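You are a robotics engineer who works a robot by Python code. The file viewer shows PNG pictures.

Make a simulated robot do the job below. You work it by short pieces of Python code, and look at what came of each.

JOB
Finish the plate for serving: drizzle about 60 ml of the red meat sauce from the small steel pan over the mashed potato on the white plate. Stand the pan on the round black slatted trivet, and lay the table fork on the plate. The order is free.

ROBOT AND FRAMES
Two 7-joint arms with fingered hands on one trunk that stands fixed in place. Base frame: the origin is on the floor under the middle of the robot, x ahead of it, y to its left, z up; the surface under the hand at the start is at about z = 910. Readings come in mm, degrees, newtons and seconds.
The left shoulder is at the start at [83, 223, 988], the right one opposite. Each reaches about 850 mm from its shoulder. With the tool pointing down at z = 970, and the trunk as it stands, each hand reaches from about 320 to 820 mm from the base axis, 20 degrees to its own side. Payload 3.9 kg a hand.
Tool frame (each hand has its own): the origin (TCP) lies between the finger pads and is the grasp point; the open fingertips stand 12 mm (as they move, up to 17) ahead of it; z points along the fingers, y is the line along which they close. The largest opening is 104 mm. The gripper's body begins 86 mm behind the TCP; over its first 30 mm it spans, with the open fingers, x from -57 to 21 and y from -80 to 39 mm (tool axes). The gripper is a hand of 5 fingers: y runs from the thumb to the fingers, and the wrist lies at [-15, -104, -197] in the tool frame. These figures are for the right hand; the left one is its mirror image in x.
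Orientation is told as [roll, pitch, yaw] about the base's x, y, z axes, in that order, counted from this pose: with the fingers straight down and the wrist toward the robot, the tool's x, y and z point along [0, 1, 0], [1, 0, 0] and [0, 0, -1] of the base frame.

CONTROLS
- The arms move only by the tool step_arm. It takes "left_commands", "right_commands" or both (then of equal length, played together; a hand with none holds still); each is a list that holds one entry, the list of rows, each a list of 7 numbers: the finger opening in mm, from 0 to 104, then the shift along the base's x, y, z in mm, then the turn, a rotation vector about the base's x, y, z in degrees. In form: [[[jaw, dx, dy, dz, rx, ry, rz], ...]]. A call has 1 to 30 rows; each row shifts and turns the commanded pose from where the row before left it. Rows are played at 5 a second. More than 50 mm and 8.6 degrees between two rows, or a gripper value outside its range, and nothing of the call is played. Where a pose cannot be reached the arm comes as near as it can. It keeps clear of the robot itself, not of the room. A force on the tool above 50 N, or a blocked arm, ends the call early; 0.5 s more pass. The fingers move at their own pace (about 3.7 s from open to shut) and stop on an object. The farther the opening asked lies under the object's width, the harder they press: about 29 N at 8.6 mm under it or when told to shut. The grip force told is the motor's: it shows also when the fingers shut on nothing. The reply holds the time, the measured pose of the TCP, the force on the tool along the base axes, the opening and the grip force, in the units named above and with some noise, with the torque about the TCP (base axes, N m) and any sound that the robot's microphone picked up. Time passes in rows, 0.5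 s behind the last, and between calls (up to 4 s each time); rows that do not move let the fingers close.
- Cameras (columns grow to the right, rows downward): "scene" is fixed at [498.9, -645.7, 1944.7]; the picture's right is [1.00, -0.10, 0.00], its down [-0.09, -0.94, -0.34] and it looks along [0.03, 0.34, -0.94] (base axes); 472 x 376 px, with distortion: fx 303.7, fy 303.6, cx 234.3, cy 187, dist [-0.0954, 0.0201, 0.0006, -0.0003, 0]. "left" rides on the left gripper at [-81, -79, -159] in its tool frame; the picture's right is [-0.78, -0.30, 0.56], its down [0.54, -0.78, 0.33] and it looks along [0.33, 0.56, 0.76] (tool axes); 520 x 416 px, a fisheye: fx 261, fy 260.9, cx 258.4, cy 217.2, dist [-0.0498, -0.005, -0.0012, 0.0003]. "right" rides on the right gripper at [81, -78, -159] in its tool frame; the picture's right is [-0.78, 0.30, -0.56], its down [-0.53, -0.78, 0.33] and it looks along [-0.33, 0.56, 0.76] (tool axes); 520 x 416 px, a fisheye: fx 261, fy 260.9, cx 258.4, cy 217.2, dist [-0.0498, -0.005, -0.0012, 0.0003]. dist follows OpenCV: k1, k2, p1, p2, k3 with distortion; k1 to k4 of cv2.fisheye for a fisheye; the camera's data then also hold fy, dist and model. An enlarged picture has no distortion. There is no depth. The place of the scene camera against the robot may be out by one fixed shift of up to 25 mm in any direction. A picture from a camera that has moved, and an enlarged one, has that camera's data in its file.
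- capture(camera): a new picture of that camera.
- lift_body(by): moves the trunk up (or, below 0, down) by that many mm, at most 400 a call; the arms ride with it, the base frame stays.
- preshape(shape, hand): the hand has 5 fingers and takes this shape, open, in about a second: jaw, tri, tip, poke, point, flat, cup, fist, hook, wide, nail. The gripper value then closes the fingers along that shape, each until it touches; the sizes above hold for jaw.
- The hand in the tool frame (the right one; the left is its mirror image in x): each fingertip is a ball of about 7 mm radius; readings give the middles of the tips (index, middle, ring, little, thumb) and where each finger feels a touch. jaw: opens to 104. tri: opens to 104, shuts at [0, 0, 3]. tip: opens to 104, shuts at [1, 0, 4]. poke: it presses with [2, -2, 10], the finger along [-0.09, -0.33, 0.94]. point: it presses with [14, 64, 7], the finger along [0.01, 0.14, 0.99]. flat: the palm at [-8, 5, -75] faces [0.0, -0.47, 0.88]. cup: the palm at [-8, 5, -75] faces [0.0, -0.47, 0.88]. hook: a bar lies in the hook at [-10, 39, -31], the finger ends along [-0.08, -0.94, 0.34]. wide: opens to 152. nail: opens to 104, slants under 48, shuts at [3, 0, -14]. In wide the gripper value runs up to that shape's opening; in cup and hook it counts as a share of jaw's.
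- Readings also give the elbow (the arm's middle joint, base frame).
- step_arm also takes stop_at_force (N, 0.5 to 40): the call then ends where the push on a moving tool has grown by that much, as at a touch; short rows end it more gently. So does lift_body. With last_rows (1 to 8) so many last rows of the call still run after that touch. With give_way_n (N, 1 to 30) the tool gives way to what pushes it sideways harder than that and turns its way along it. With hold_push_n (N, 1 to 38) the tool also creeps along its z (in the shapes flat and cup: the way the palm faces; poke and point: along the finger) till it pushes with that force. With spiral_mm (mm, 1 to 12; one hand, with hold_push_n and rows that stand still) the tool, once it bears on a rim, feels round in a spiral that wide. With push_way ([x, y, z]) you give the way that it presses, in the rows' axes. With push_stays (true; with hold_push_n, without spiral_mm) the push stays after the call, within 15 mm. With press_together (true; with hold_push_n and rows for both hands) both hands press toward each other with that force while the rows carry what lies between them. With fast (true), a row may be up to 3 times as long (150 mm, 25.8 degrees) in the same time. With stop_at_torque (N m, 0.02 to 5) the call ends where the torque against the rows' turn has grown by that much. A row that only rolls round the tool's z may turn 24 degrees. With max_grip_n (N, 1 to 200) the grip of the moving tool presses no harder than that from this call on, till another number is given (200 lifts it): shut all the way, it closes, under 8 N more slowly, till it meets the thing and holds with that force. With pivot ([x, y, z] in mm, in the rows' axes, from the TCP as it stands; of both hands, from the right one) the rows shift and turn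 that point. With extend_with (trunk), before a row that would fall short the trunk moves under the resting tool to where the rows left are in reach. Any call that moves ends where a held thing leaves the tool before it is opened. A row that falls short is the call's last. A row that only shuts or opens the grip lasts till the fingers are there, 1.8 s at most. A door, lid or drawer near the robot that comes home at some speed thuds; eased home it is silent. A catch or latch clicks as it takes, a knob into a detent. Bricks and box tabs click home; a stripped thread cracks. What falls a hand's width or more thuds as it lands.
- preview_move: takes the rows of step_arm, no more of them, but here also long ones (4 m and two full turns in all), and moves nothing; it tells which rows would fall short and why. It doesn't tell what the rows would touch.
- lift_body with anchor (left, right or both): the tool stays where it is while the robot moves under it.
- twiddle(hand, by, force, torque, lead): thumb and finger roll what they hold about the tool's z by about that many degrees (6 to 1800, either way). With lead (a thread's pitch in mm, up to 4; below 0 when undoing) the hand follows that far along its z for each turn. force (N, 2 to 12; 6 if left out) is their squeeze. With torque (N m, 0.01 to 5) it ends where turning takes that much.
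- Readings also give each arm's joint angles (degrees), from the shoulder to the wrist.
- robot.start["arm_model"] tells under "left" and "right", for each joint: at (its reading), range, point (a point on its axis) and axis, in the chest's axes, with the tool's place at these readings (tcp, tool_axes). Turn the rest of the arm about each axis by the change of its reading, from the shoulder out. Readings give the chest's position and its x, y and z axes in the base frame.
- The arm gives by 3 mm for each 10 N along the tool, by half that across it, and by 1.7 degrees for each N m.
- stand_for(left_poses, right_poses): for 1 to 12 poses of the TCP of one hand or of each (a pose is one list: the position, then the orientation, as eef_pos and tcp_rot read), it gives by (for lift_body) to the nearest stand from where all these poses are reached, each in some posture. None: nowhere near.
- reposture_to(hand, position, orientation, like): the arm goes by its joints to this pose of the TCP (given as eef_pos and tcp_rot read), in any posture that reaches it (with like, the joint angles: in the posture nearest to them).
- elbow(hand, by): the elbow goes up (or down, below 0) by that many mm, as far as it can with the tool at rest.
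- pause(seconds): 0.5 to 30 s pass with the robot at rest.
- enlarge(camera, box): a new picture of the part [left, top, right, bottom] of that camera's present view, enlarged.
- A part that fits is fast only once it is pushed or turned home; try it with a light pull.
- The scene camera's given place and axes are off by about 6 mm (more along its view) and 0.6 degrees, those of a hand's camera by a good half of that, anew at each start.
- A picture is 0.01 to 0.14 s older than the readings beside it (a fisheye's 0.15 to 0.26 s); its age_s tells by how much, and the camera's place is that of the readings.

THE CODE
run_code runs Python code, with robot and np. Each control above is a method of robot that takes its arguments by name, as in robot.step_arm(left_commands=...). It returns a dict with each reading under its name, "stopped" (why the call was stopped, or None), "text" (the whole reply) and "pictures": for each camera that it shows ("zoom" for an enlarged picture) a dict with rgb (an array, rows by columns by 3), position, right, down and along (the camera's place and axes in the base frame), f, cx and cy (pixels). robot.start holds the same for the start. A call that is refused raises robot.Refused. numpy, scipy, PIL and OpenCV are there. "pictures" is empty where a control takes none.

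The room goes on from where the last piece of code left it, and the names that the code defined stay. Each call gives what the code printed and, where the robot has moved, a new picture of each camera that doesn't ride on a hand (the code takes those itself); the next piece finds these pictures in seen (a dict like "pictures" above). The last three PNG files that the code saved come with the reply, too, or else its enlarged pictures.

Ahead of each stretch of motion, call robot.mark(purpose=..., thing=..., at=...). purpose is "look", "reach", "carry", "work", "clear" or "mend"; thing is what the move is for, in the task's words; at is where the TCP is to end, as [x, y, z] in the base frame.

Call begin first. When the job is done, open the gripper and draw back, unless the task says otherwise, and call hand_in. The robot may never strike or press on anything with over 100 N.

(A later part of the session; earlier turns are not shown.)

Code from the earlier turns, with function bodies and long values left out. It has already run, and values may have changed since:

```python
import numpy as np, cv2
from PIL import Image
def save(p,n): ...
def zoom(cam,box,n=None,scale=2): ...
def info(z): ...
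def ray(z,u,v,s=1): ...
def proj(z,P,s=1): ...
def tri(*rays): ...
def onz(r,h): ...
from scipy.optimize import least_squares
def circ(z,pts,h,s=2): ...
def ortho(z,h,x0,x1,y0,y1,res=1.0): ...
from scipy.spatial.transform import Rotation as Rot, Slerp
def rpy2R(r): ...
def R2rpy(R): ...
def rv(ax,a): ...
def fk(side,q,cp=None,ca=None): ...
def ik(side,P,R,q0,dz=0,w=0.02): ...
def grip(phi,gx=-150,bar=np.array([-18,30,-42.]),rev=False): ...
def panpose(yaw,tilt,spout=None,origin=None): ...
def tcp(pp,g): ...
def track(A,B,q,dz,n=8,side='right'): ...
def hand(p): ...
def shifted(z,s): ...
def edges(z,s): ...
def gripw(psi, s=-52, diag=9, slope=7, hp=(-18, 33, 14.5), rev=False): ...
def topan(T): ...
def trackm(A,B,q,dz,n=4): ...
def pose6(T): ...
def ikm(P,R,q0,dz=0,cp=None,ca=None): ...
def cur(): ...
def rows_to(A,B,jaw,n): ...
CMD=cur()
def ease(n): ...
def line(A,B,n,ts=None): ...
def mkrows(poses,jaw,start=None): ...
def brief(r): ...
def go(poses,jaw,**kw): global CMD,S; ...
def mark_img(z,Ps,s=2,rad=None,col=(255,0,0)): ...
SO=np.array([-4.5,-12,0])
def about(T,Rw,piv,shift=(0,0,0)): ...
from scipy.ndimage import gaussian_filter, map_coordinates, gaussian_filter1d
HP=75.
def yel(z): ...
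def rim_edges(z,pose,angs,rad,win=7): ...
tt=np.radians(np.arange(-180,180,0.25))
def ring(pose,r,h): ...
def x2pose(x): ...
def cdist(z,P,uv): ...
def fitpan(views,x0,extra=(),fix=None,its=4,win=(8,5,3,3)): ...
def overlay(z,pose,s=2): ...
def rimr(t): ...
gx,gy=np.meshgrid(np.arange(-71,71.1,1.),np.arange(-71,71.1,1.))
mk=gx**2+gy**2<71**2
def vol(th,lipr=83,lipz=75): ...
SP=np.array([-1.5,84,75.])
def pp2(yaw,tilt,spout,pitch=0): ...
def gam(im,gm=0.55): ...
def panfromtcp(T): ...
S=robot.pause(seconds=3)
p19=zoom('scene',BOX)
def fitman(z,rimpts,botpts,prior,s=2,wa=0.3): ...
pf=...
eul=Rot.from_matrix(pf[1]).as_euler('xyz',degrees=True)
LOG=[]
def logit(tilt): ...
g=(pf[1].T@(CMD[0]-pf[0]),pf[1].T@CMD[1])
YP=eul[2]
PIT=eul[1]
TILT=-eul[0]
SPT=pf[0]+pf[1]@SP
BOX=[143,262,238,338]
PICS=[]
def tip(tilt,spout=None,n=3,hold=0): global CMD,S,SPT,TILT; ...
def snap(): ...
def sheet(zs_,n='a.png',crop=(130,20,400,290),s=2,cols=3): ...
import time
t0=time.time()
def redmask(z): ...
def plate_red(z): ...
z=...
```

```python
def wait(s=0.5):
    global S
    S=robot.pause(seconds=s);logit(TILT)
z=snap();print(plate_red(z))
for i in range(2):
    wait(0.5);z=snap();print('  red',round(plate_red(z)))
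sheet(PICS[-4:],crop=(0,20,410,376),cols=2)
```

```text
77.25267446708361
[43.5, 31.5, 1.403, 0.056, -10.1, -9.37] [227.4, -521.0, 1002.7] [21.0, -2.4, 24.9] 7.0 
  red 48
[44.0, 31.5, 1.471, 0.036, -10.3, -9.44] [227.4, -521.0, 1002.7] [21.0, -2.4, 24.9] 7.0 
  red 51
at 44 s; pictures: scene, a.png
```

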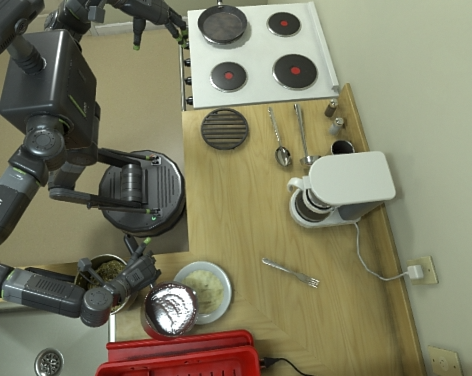

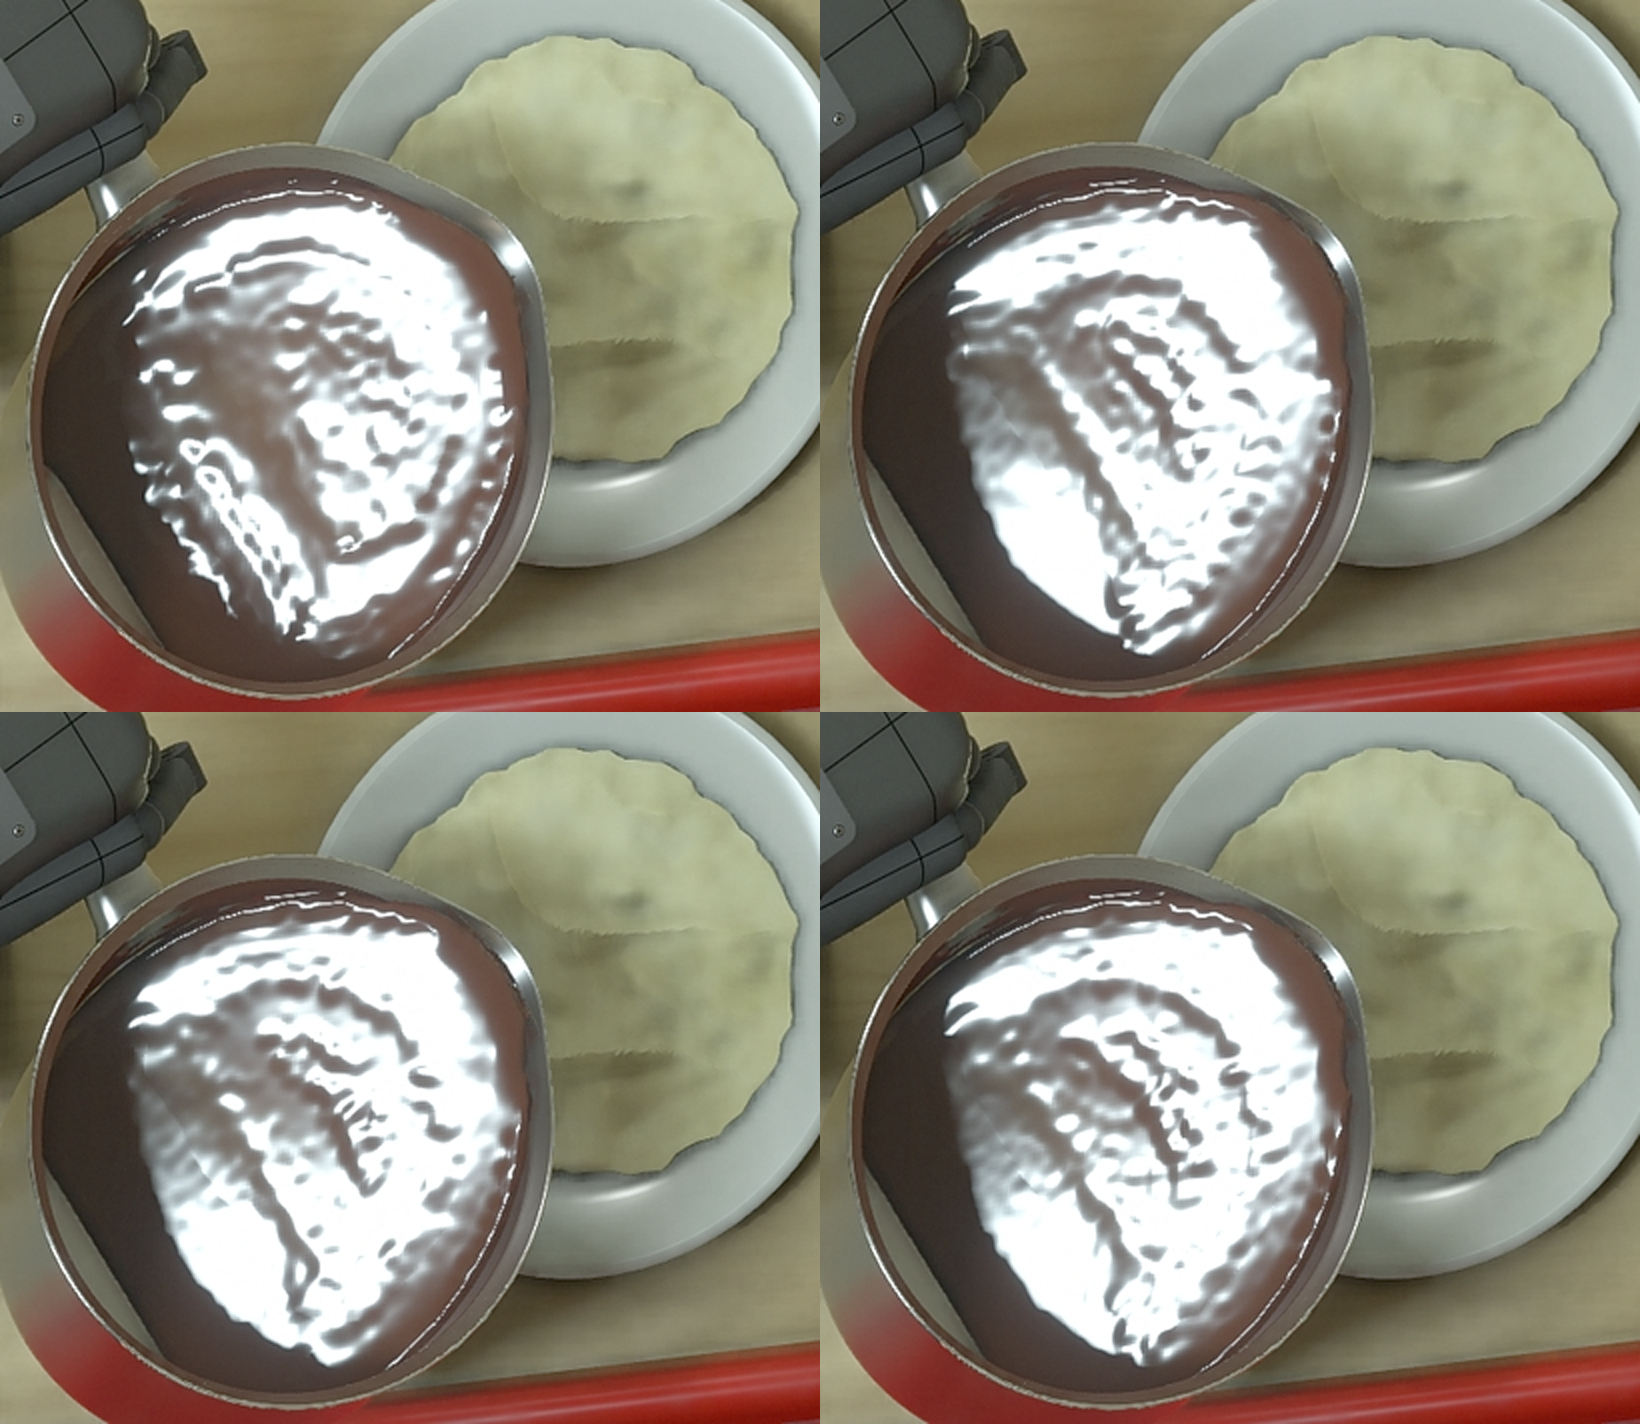

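```python
zc=PICS[-4]
pf=fitman(zc,[(28,450),(38,380),(80,297),(160,218),(230,188),(300,182),(380,198),(450,230),(505,262),(535,305),(547,370),(553,450),(538,555),(490,645),(410,710),(300,738),(190,715),(100,645),(48,560)],[(2,590),(25,665),(70,725)],panfromtcp(CMD),wa=0.1)
print(pf[0],Rot.from_matrix(pf[1]).as_euler('xyz',degrees=True),pf[0]+pf[1]@SP)
Tm=cur();gm=(pf[1].T@(Tm[0]-pf[0]),pf[1].T@Tm[1])
def panmeas(T): Rp=T[1]@gm[1].T;return T[0]-Rp@gm[0],Rp
def gauge(z,T,verbose=False):
    zz=shifted(z,SO);o,Rp=panmeas(T);im=gaussian_filter(z['rgb'].astype(float),(0.6,0.6,0))
    def prof(P): uv=proj(zz,o+P@Rp.T);return np.stack([map_coordinates(im[...,c],[uv[:,1],uv[:,0]],order=1,mode='nearest') for c in range(3)],-1)
    rr=np.arange(70,84,0.1);A=[];b=[]
    for an in range(-150,-25,10):
        p=np.mean([prof(np.c_[rr*np.cos(t),rr*np.sin(t),np.full(len(rr),HP)])[:,2] for t in np.radians(an+np.arange(-4,5))],0)
        A.append([np.cos(np.radians(an)),np.sin(np.radians(an))]);b.append(rr[np.argmax(gaussian_filter1d(p,3,order=1))]-75.5)
    sh,*_=np.linalg.lstsq(np.array(A),np.array(b),rcond=None);o=o+Rp@np.r_[sh,0]
    ys=np.arange(-48,0,0.1);xs=np.arange(-16,9,2.);ye=[];st=[]
    for x in xs:
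        p=prof(np.c_[np.full(len(ys),x),ys,np.full(len(ys),1.5)]);d=gaussian_filter1d(np.log(p[:,1]+5),4,order=1)
        dark=np.minimum.accumulate(p[::-1,1])[::-1];ok=np.roll(p[:,1],-20)<dark+12;d=np.where(ok,d,0)
        i=np.argmin(d);ye.append(ys[i]);st.append(-d[i])
    ye=np.array(ye);k,c=np.polyfit(xs,ye,1);res=np.std(ye-k*xs-c);d0=c/np.hypot(1,k)
    th=np.degrees(np.arccos(Rp[2,2]));V=np.tan(np.radians(th))*np.clip(gy[mk]-d0,0,None).sum()/1000
    if verbose:print('   shift',sh.round(2),'edge',round(d0,2),'ang',round(np.degrees(np.arctan(k)),1),'res',round(res,2),'th',round(th,2),'V',round(V,1))
    return V,res
for z in PICS[-4:]: gauge(z,Tm,True)
```

```text
fit [-1.06  0.17  0.98 -0.16 -1.38  1.3 ] 0.8235957425535138
[ 286.92 -695.53  994.28] [-31.69  -1.07 -59.68] [ 381.69 -637.95 1013.95]
   shift [-0.06 -1.51] edge -36.33 ang 14.7 res 9.24 th 31.7 V 380.9
   shift [-0.32 -1.02] edge -42.36 ang 2.1 res 0.06 th 31.7 V 430.0
   shift [-0.32 -1.02] edge -42.36 ang 2.0 res 0.07 th 31.7 V 430.0
   shift [-0.34 -1.03] edge -42.37 ang 2.0 res 0.07 th 31.7 V 430.1
at 44 s; pictures: none, as the robot has not moved
```

```python
def gauge(z,T,verbose=True):
    zz=shifted(z,SO);o,Rp=panmeas(T);im=gaussian_filter(z['rgb'].astype(float),(0.6,0.6,0))
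    def prof(P): uv=proj(zz,o+P@Rp.T);return np.stack([map_coordinates(im[...,c],[uv[:,1],uv[:,0]],order=1,mode='nearest') for c in range(3)],-1)
    rr=np.arange(69,83,0.1);A=[];b=[]
    for an in range(-150,-25,10):
        p=np.mean([prof(np.c_[rr*np.cos(t),rr*np.sin(t),np.full(len(rr),HP)])[:,2] for t in np.radians(an+np.arange(-4,5))],0)
        A.append([np.cos(np.radians(an)),np.sin(np.radians(an))]);b.append(rr[np.argmax(gaussian_filter1d(p,3,order=1))]-75.5)
    sh,*_=np.linalg.lstsq(np.array(A),np.array(b),rcond=None);o=o+Rp@np.r_[sh,0]
    ys=np.arange(-48,10,0.1);xs=np.arange(-16,9,2.);ye=[]
    for x in xs:
        p=prof(np.c_[np.full(len(ys),x),ys,np.full(len(ys),1.5)]);d=-gaussian_filter1d(np.log(p[:,1]+5),4,order=1)
        grey=np.roll(p[:,0]/(p[:,1]+1),14)<1.25;low=np.roll(p[:,1],-14)<0.72*np.roll(p[:,1],14)
        c=np.where((d>0.015)&grey&low&(d>=np.roll(d,1))&(d>=np.roll(d,-1)))[0];c=c[c>14]
        ye.append(ys[c[0]] if len(c) else np.nan)
    ye=np.array(ye);ok=np.abs(ye-np.nanmedian(ye))<2.5
    if ok.sum()<7: print('   gauge failed',ye);return np.nan
    k,c=np.polyfit(xs[ok],ye[ok],1);d0=c/np.hypot(1,k)
    th=np.degrees(np.arccos(Rp[2,2]));V=np.clip(np.tan(np.radians(th))*(gy[mk]-d0)+1.0,0,None).sum()/1000
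    if verbose:print('   shift',sh.round(2),'edge',round(d0,2),'ang',round(np.degrees(np.arctan(k)),1),'n',ok.sum(),'th',round(th,2),'V',round(V,1))
    return V
BOX=[136,265,236,345]
z=snap()
for z in PICS[-5:]: gauge(z,Tm)
Image.fromarray(gam(overlay(shifted(z,SO),panmeas(Tm)),.7)).save('b.png')
```

```text
shift [-0.06 -1.51] edge -42.39 ang 2.3 n 13 th 31.7 V 443.8
   shift [-0.32 -1.02] edge -42.36 ang 2.1 n 13 th 31.7 V 443.6
   shift [-0.32 -1.02] edge -42.36 ang 2.0 n 13 th 31.7 V 443.6
   shift [-0.34 -1.03] edge -42.37 ang 2.0 n 13 th 31.7 V 443.7
   shift [-0.38 -1.07] edge -42.19 ang 1.9 n 13 th 31.7 V 442.2
at 48 s; pictures: b.png
```

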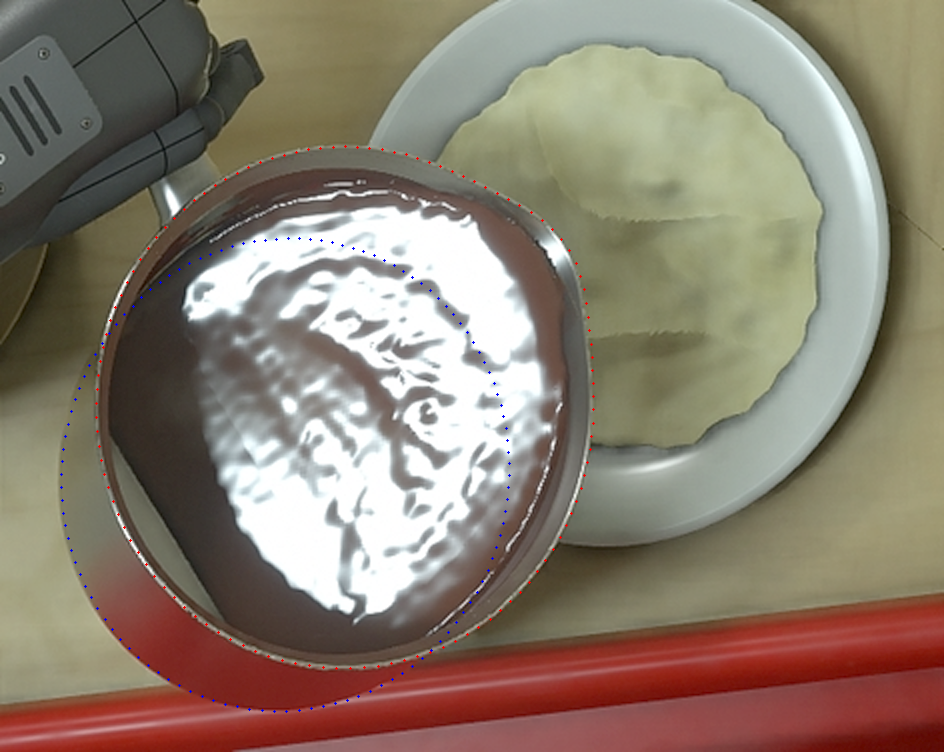

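```python
V0=443.0;EX=np.array([np.cos(np.radians(YP)),np.sin(np.radians(YP)),0]);SPC=np.array([380,-644,1011.])
HIST=[];n0=len(PICS)
def meter():
    z=snap();V=gauge(z,cur());HIST.append((S['time_s'],V0-V,TILT,cur()));print('   out',round(V0-V,1),'red',round(plate_red(z)));return V0-V
lat=[-3,-7,-10,-10,-7,-3,1,5,9,10,10,8,5,2,0]
out=meter();rate=0
for i in range(11):
    if np.isnan(out) or out+0.7*rate>56:
        tip(TILT-4,None,3);out=meter();break
    if out+3*rate<50 and TILT<34.95: d=0.5
    else: d=0
    if d==0 and rate<2: break
    t1=S['time_s'];tip(TILT+d,SPC+EX*lat[i],3);o2=meter();rate=(o2-out)/min(S['time_s']-t1,1.1);out=o2
sheet(PICS[n0:][-9:],crop=(20,10,450,360),s=1.3,cols=3)
```

```text
shift [-0.41 -1.06] edge -41.48 ang 2.2 n 13 th 31.7 V 436.2
   out 6.8 red 20
[52.8, 32.0, 1.417, 0.052, -9.1, nan] [224.8, -519.8, 1001.8] [20.9, -2.0, 25.0] 7.0 
   shift [ 1.09 -0.36] edge -41.32 ang 1.5 n 13 th 32.11 V 441.6
   out 1.4 red 41
[53.6, 32.5, 1.444, 0.044, -9.3, nan] [223.9, -516.0, 1002.5] [21.2, -1.6, 25.0] 7.0 
   shift [-0.25 -1.48] edge -38.33 ang 1.9 n 13 th 32.47 V 422.1
   out 20.9 red 111
[54.5, 32.5, 1.436, 0.017, -8.5, nan] [222.1, -513.2, 1003.2] [21.1, -1.8, 25.1] 7.0 
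   shift [ 0.4  -1.19] edge -39.44 ang 1.7 n 13 th 32.29 V 428.5
   out 14.5 red 121
[55.2, 33.0, 1.437, -0.005, -8.7, nan] [222.6, -512.9, 1003.3] [21.0, -1.2, 25.2] 7.0 
   shift [ 0.16 -1.44] edge -37.19 ang 1.7 n 13 th 32.89 V 419.0
   out 24.0 red 248
[56.0, 33.0, 1.427, 0.012, -8.7, nan] [222.8, -516.4, 1004.0] [21.0, -1.2, 24.9] 7.0 
   shift [-0.32  0.85] edge -37.68 ang 2.1 n 13 th 32.89 V 423.2
   out 19.8 red 262
[56.9, 33.5, 1.376, 0.064, -8.6, nan] [224.7, -518.7, 1003.5] [20.9, -0.7, 25.0] 6.6 
   shift [0.76 0.36] edge -34.13 ang 2.1 n 13 th 33.4 V 400.9
   out 42.1 red 365
[57.9, 29.5, 1.441, 0.008, -8.9, nan] [225.2, -518.9, 998.7] [21.3, -4.6, 25.0] 6.6 
   shift [ 0.46 -0.88] edge -37.86 ang 1.8 n 13 th 29.48 V 372.9
   out 70.1 red 40
at 58 s; pictures: scene, a.png
```

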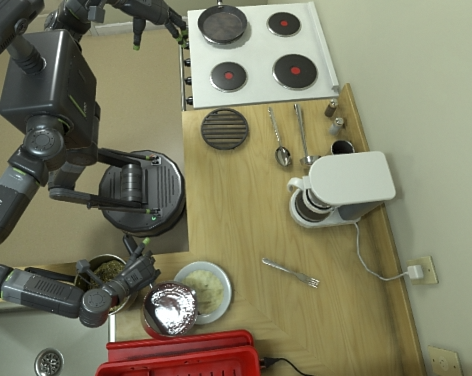

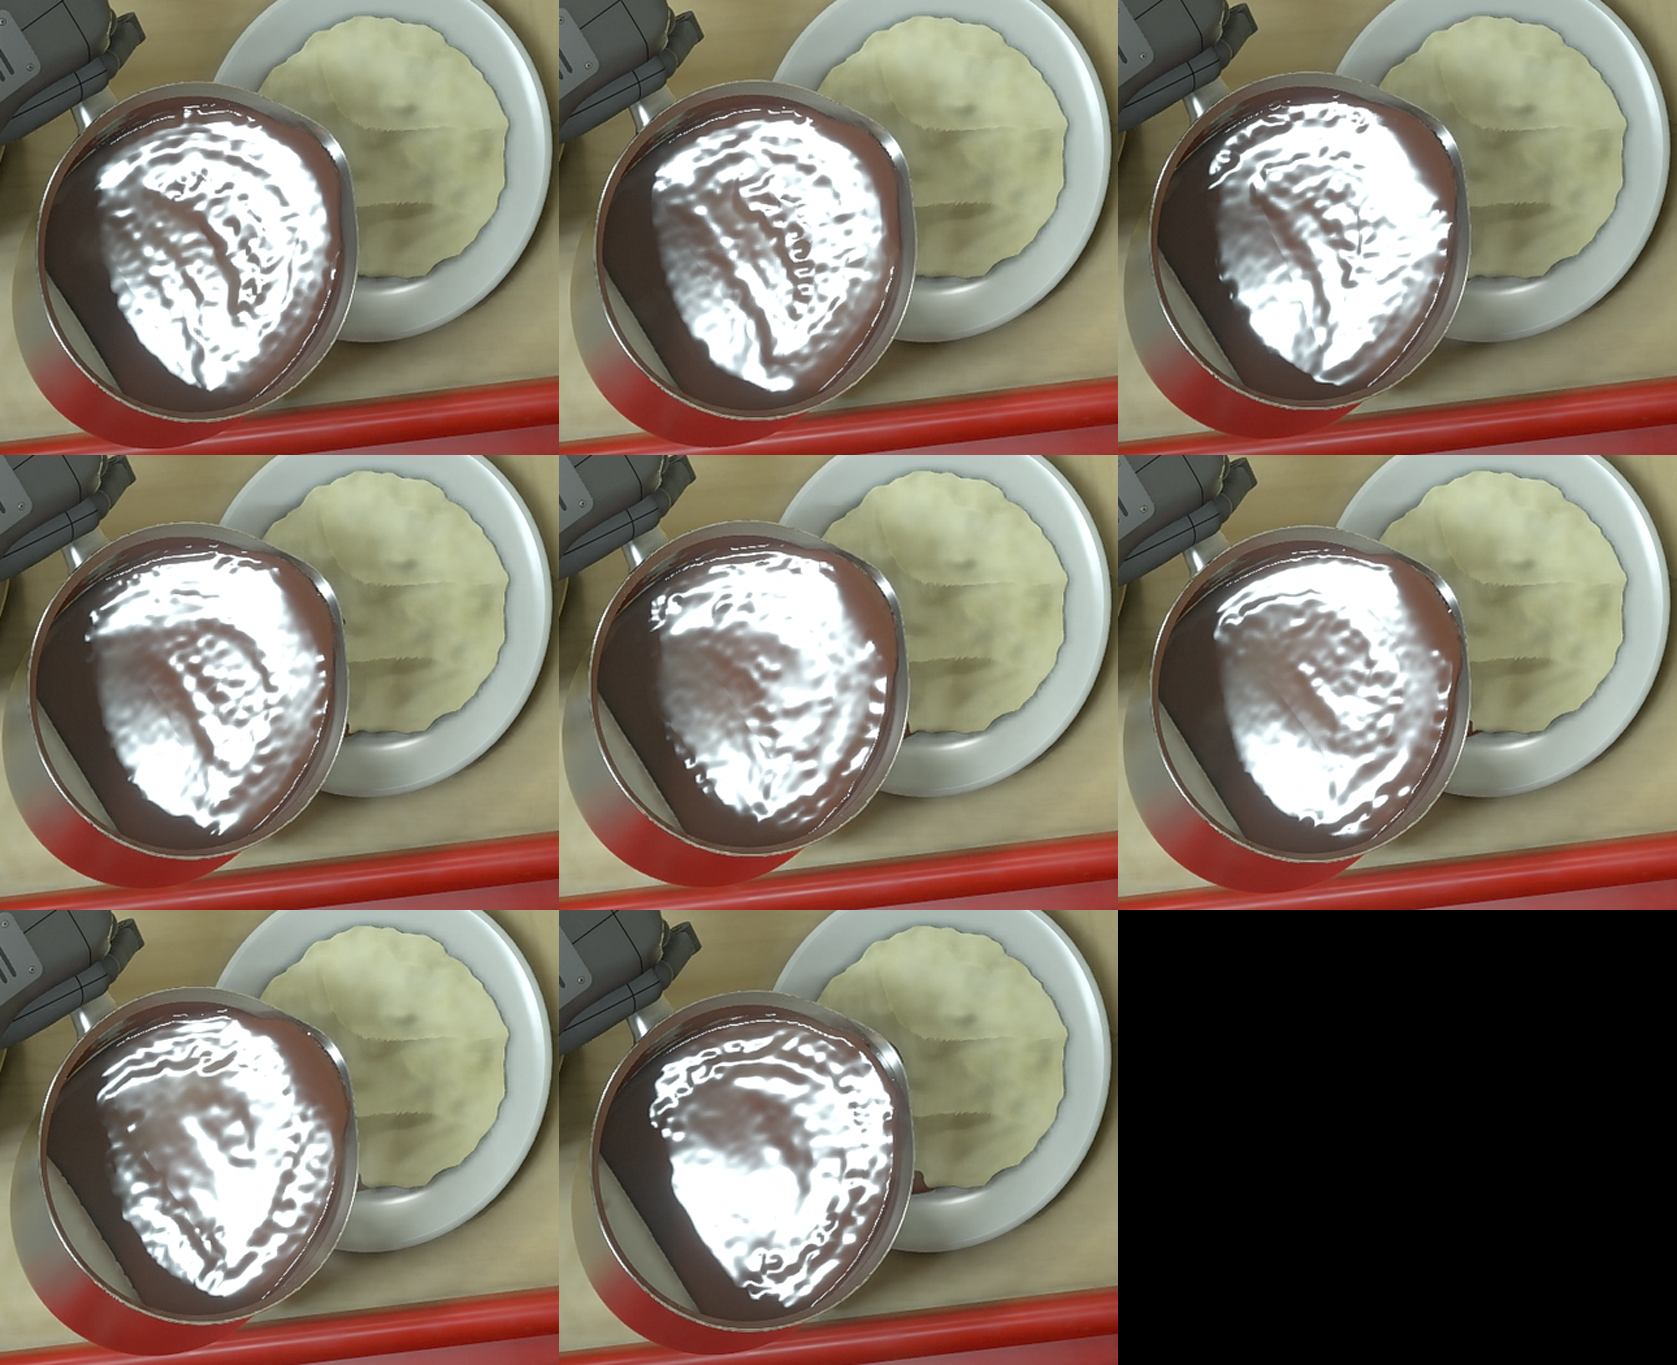

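```python
z=snap();gauge(z,cur());Image.fromarray(gam(cv2.resize(z['rgb'],None,fx=2,fy=2,interpolation=cv2.INTER_CUBIC),.7)).save('a.png')
y3=zoom('right',[270,240,420,390],'b.png')
y2=zoom('left',[470,110,520,210],'c.png')
```

```text
shift [ 0.51 -0.62] edge -43.09 ang 1.8 n 11 th 29.48 V 412.9
at 63 s; pictures: a.png, b.png, c.png
```

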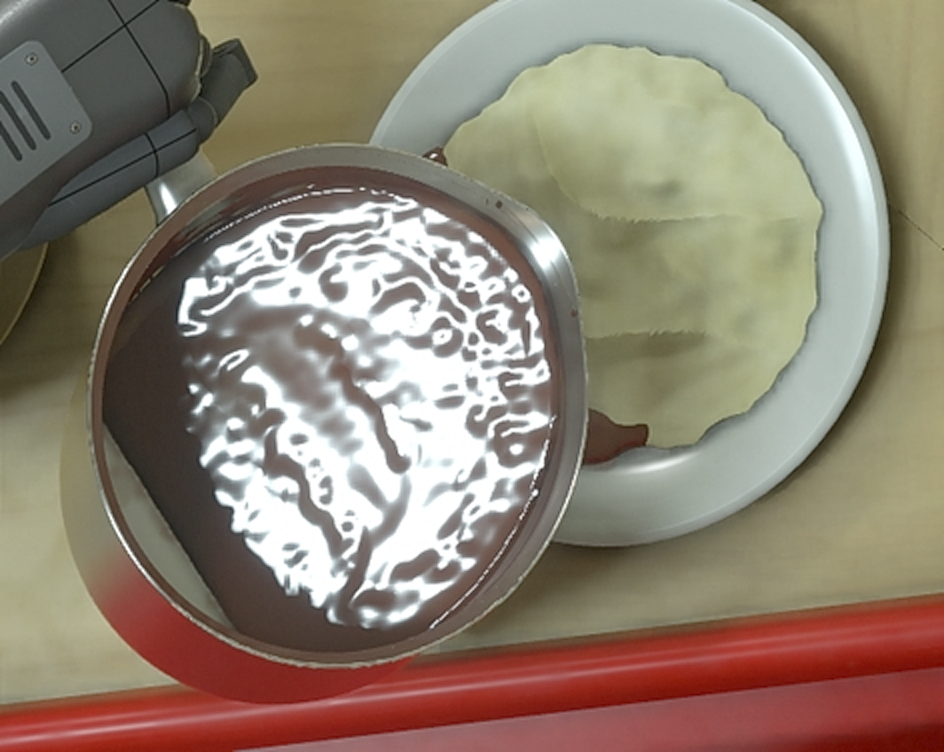

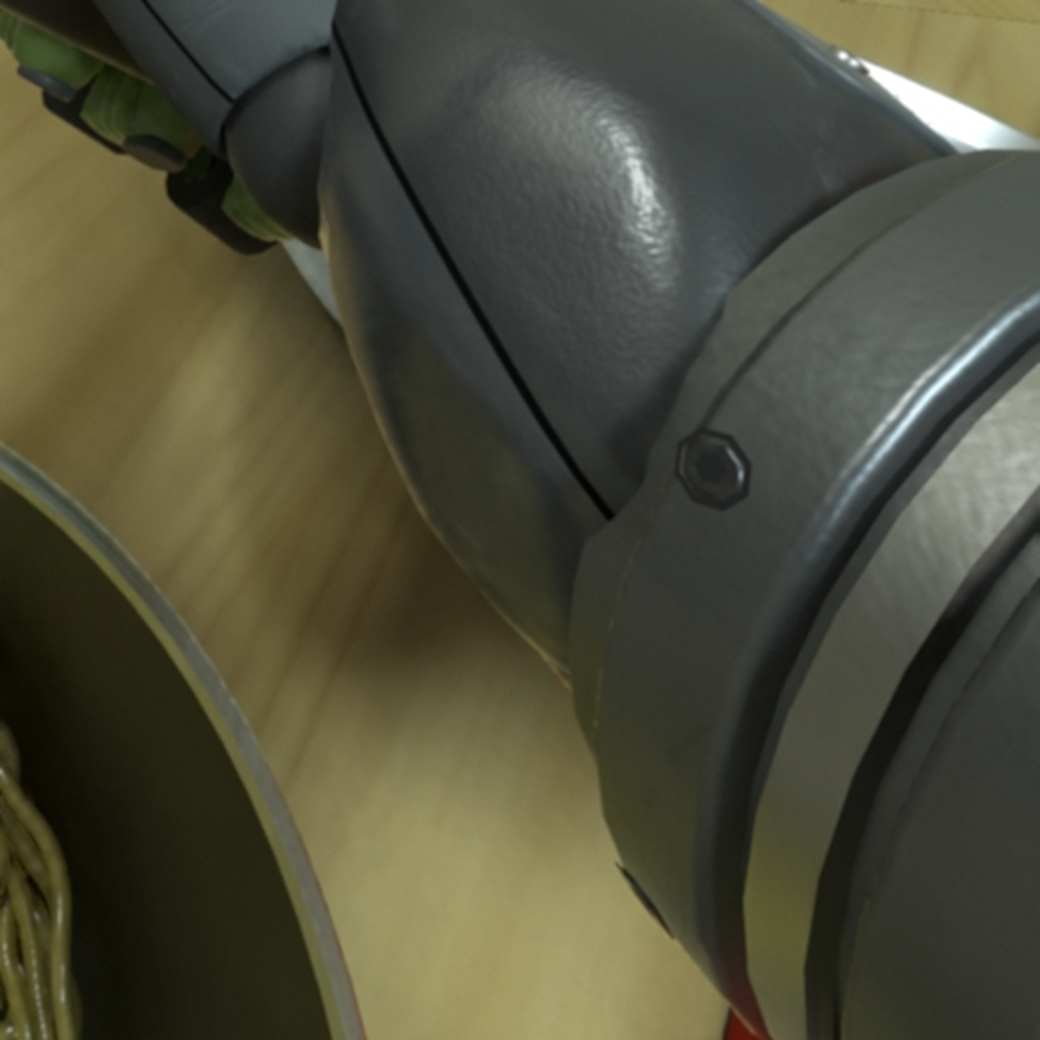

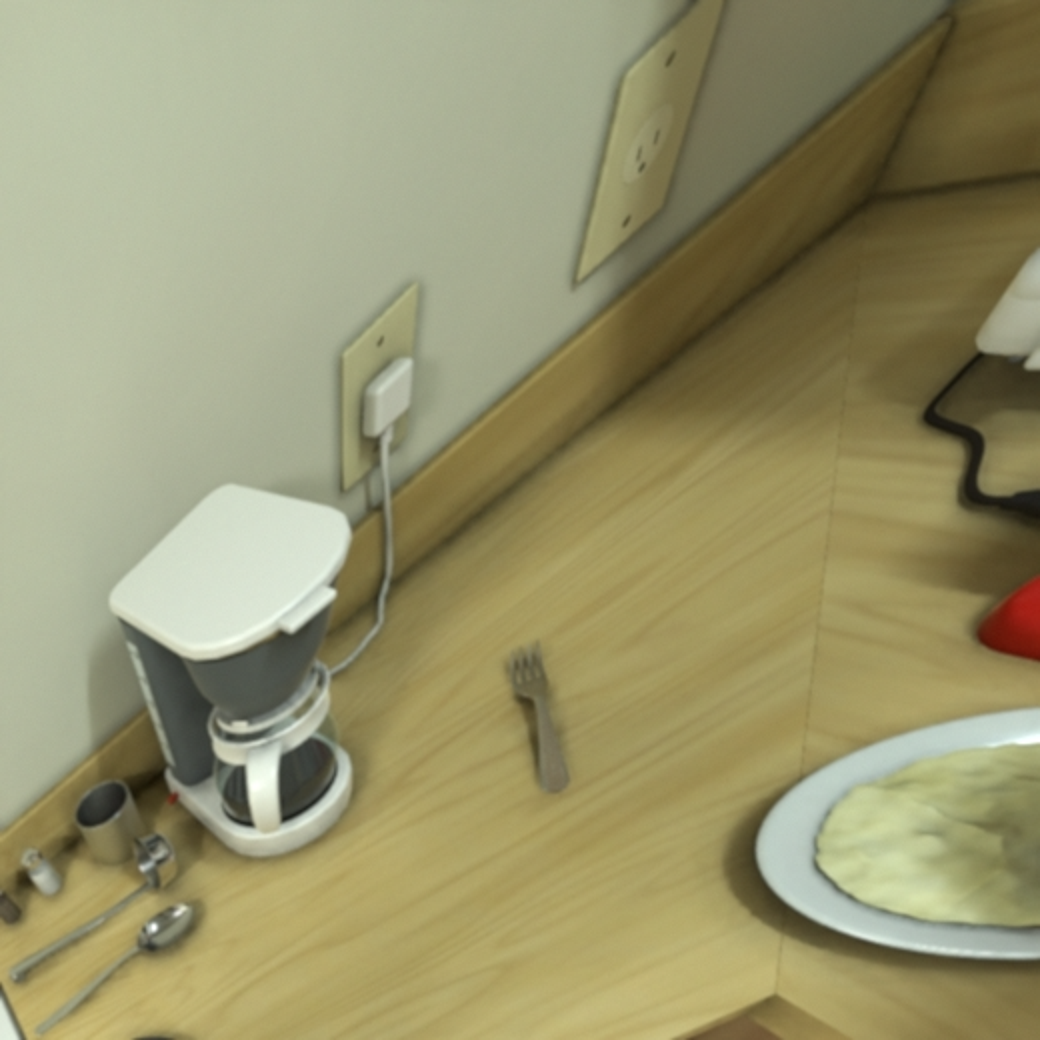

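```python
LA=(np.array(S['left_eef_pos'],float),rpy2R(S['left_tcp_rot']));LB=(np.array([450,-85,1290.]),rpy2R([0,-8,-62]))
rows=mkrows(line(LA,LB,11),104,LA)
pv=robot.preview_move(left_commands=[rows])['text'];print(pv)
if pv.startswith('every row'):
    robot.mark(purpose='look',thing='mashed potato on the white plate',at=[450,-85,1290])
    S=robot.step_arm(left_commands=[rows]);print(S['left_eef_pos'],S['left_tcp_rot'],S['chest position']);logit(TILT)
    z=snap();gauge(z,cur());Image.fromarray(gam(cv2.resize(z['rgb'],None,fx=2,fy=2,interpolation=cv2.INTER_CUBIC),.7)).save('a.png')
    L=robot.capture(camera='left')['pictures']['left'];Image.fromarray(L['rgb']).resize((1040,832),Image.BICUBIC).save('b.png')
    u,v=proj(L,np.array([360,-650,960.]))[0];LBOX=[int(u-45),int(v-45),int(u+45),int(v+45)];print(LBOX);y2=zoom('left',LBOX,'c.png')
```

```text
every row is in reach
left fingertips at the last pose, as now bent (base frame): [[472.0, -137.0, 1296.0], [488.0, -130.0, 1295.0], [503.0, -122.0, 1299.0], [513.0, -110.0, 1317.0], [423.0, -32.0, 1280.0]]
[449.8, -83.7, 1289.6] [-0.3, -8.3, -61.9] [-22.5, -3.9, 1206.2]
[70.1, 29.5, 1.399, 0.043, -8.6, nan] [225.7, -518.5, 998.7] [21.1, -4.6, 25.1] 6.5 
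   shift [ 1.19 -0.83] edge -42.64 ang 2.0 n 12 th 29.51 V 409.8
[343, 54, 433, 144]
at 71 s; pictures: scene, a.png, b.png, c.png
```

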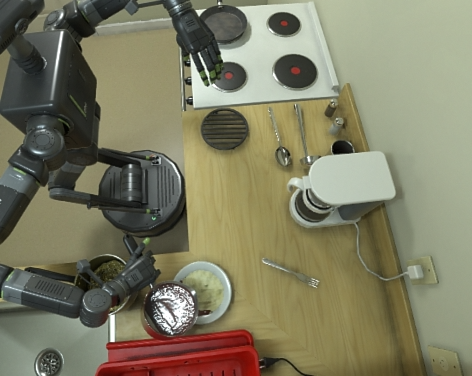

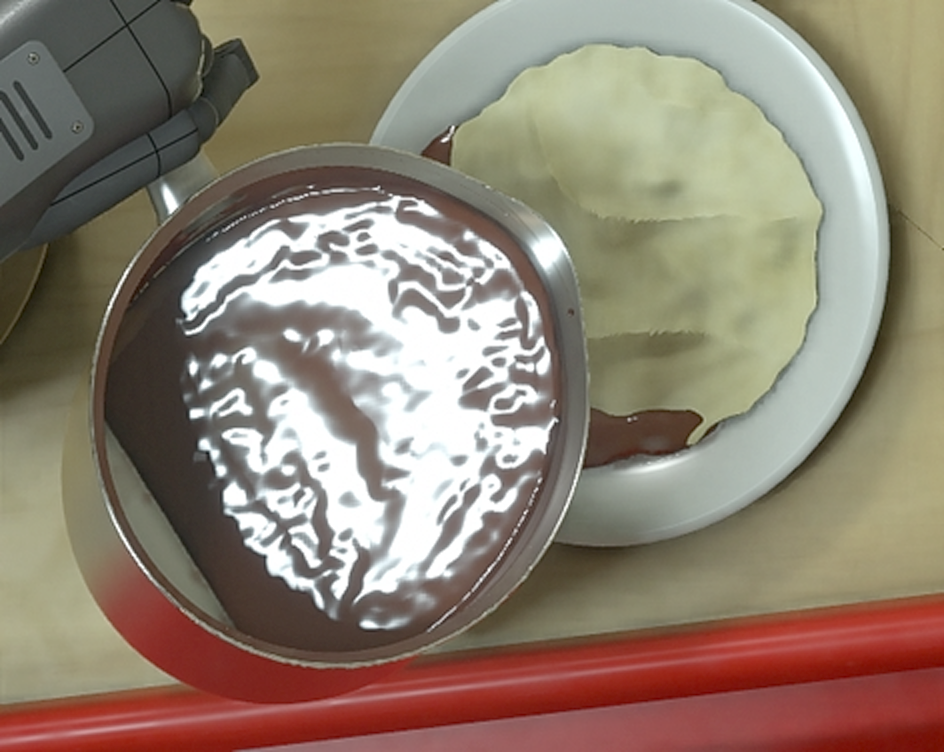

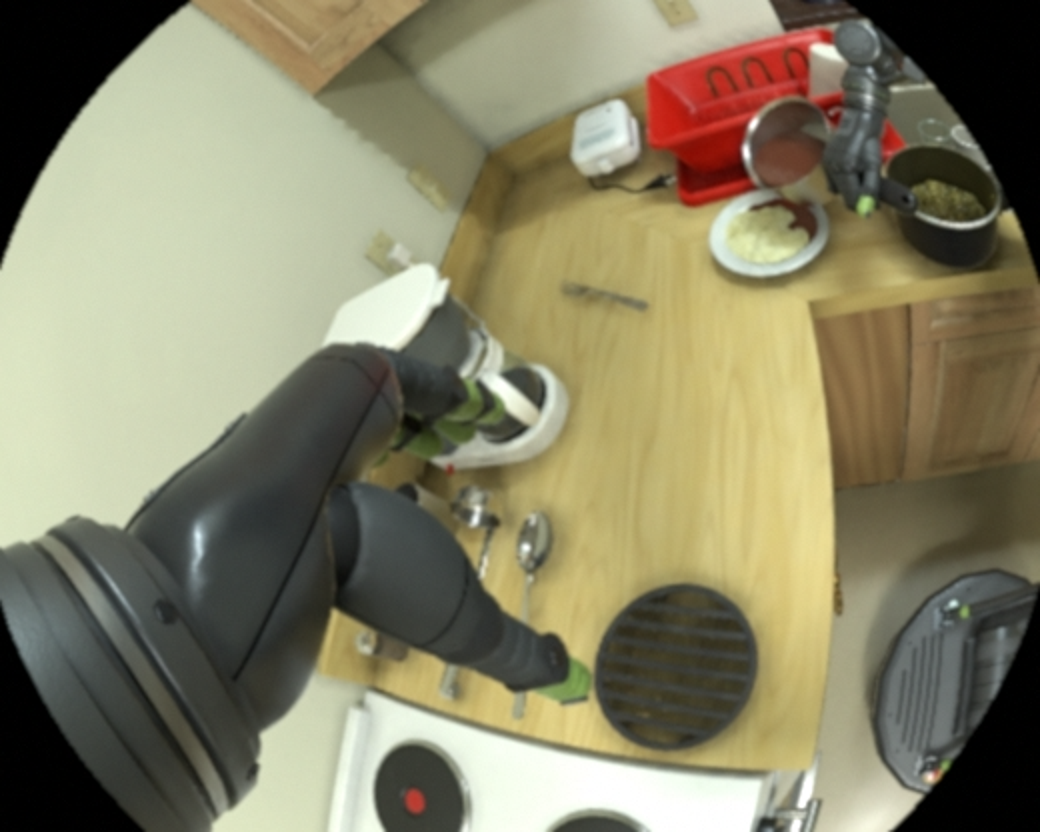

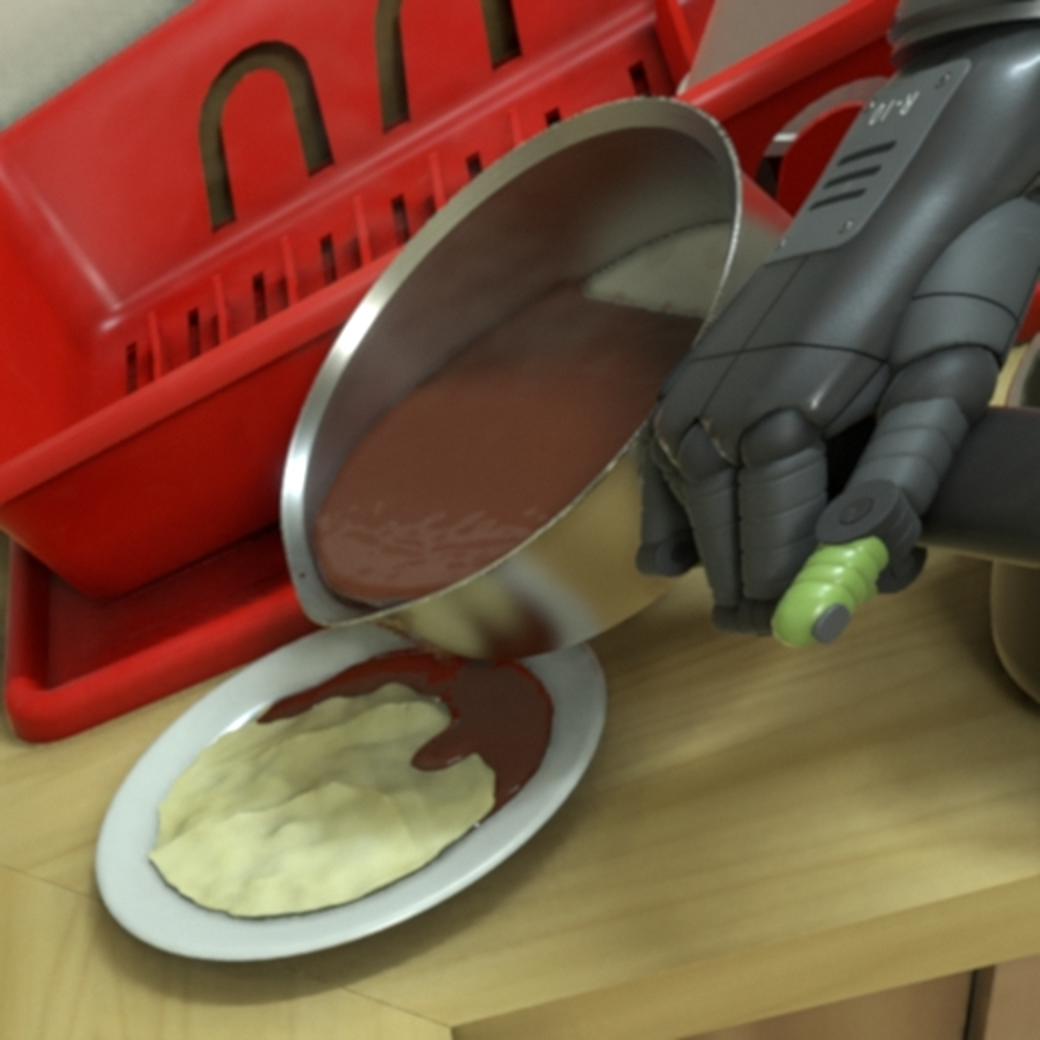

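```python
EY=np.array([-EX[1],EX[0],0]);SPC=np.array([380,-644,1013.])+EY*42
robot.mark(purpose='work',thing='red meat sauce',at=[float(v) for v in tcp(pp2(YP,34,SPC,PIT),g)[0]])
LP=[];LBOX=[340,60,425,145];n0=len(PICS);k0=len(LOG)
tip(31.5,SPC,9);meter()
for i in range(8):
    wait(0.5)
    if i%4==3: meter();LP.append(zoom('left',LBOX))
A=np.array(LOG[k0:]);print('tq',A[:,2].mean(),'F',np.nanmean(A[:,5]),A[:,4].mean())
sheet(PICS[n0:],crop=(20,10,450,360),s=1.3,cols=3);Image.fromarray(LP[-1]['rgb']).resize((1040,1040),Image.BICUBIC).save('b.png');y4=zoom('right',[145,100,375,330],'c.png')
```

```text
[73.7, 31.5, 1.408, 0.047, -8.6, nan] [263.1, -503.1, 1003.4] [21.1, -2.6, 25.1] 6.7 
   shift [-0.68  1.9 ] edge -38.04 ang 3.9 n 13 th 31.49 V 404.5
   out 38.5 red 265
[74.2, 31.5, 1.391, 0.015, -8.9, -8.53] [263.2, -503.3, 1003.1] [21.1, -2.6, 25.1] 6.7 
[74.7, 31.5, 1.427, 0.012, -8.1, -8.76] [263.2, -503.2, 1003.1] [21.3, -2.6, 25.0] 6.7 
[75.2, 31.5, 1.386, 0.024, -8.9, -8.57] [263.2, -503.2, 1003.1] [21.3, -2.6, 25.0] 6.7 
[75.8, 31.5, 1.421, 0.043, -8.4, -9.08] [263.2, -503.3, 1003.1] [21.3, -2.6, 25.0] 6.7 
   shift [-0.65  1.69] edge -36.54 ang 9.1 n 11 th 31.47 V 392.0
   out 51.0 red 211
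[76.3, 31.5, 1.378, 0.019, -8.7, -8.85] [263.2, -503.3, 1003.1] [21.3, -2.6, 25.0] 6.7 
[76.8, 31.5, 1.394, 0.051, -8.6, -8.81] [263.2, -503.3, 1003.1] [21.3, -2.6, 25.0] 6.7 
[77.3, 31.5, 1.409, 0.003, -9.7, -8.79] [263.2, -503.3, 1003.1] [21.3, -2.6, 25.0] 6.7 
[77.8, 31.5, 1.41, -0.02, -8.6, -9.58] [263.2, -503.3, 1003.1] [21.3, -2.6, 25.0] 6.7 
   shift [-0.65  1.69] edge -36.0 ang 8.4 n 13 th 31.47 V 387.7
   out 55.3 red 217
tq 1.4028191650888129 F -8.87125 -8.722222222222221
at 79 s; pictures: scene, a.png, b.png, c.png
```

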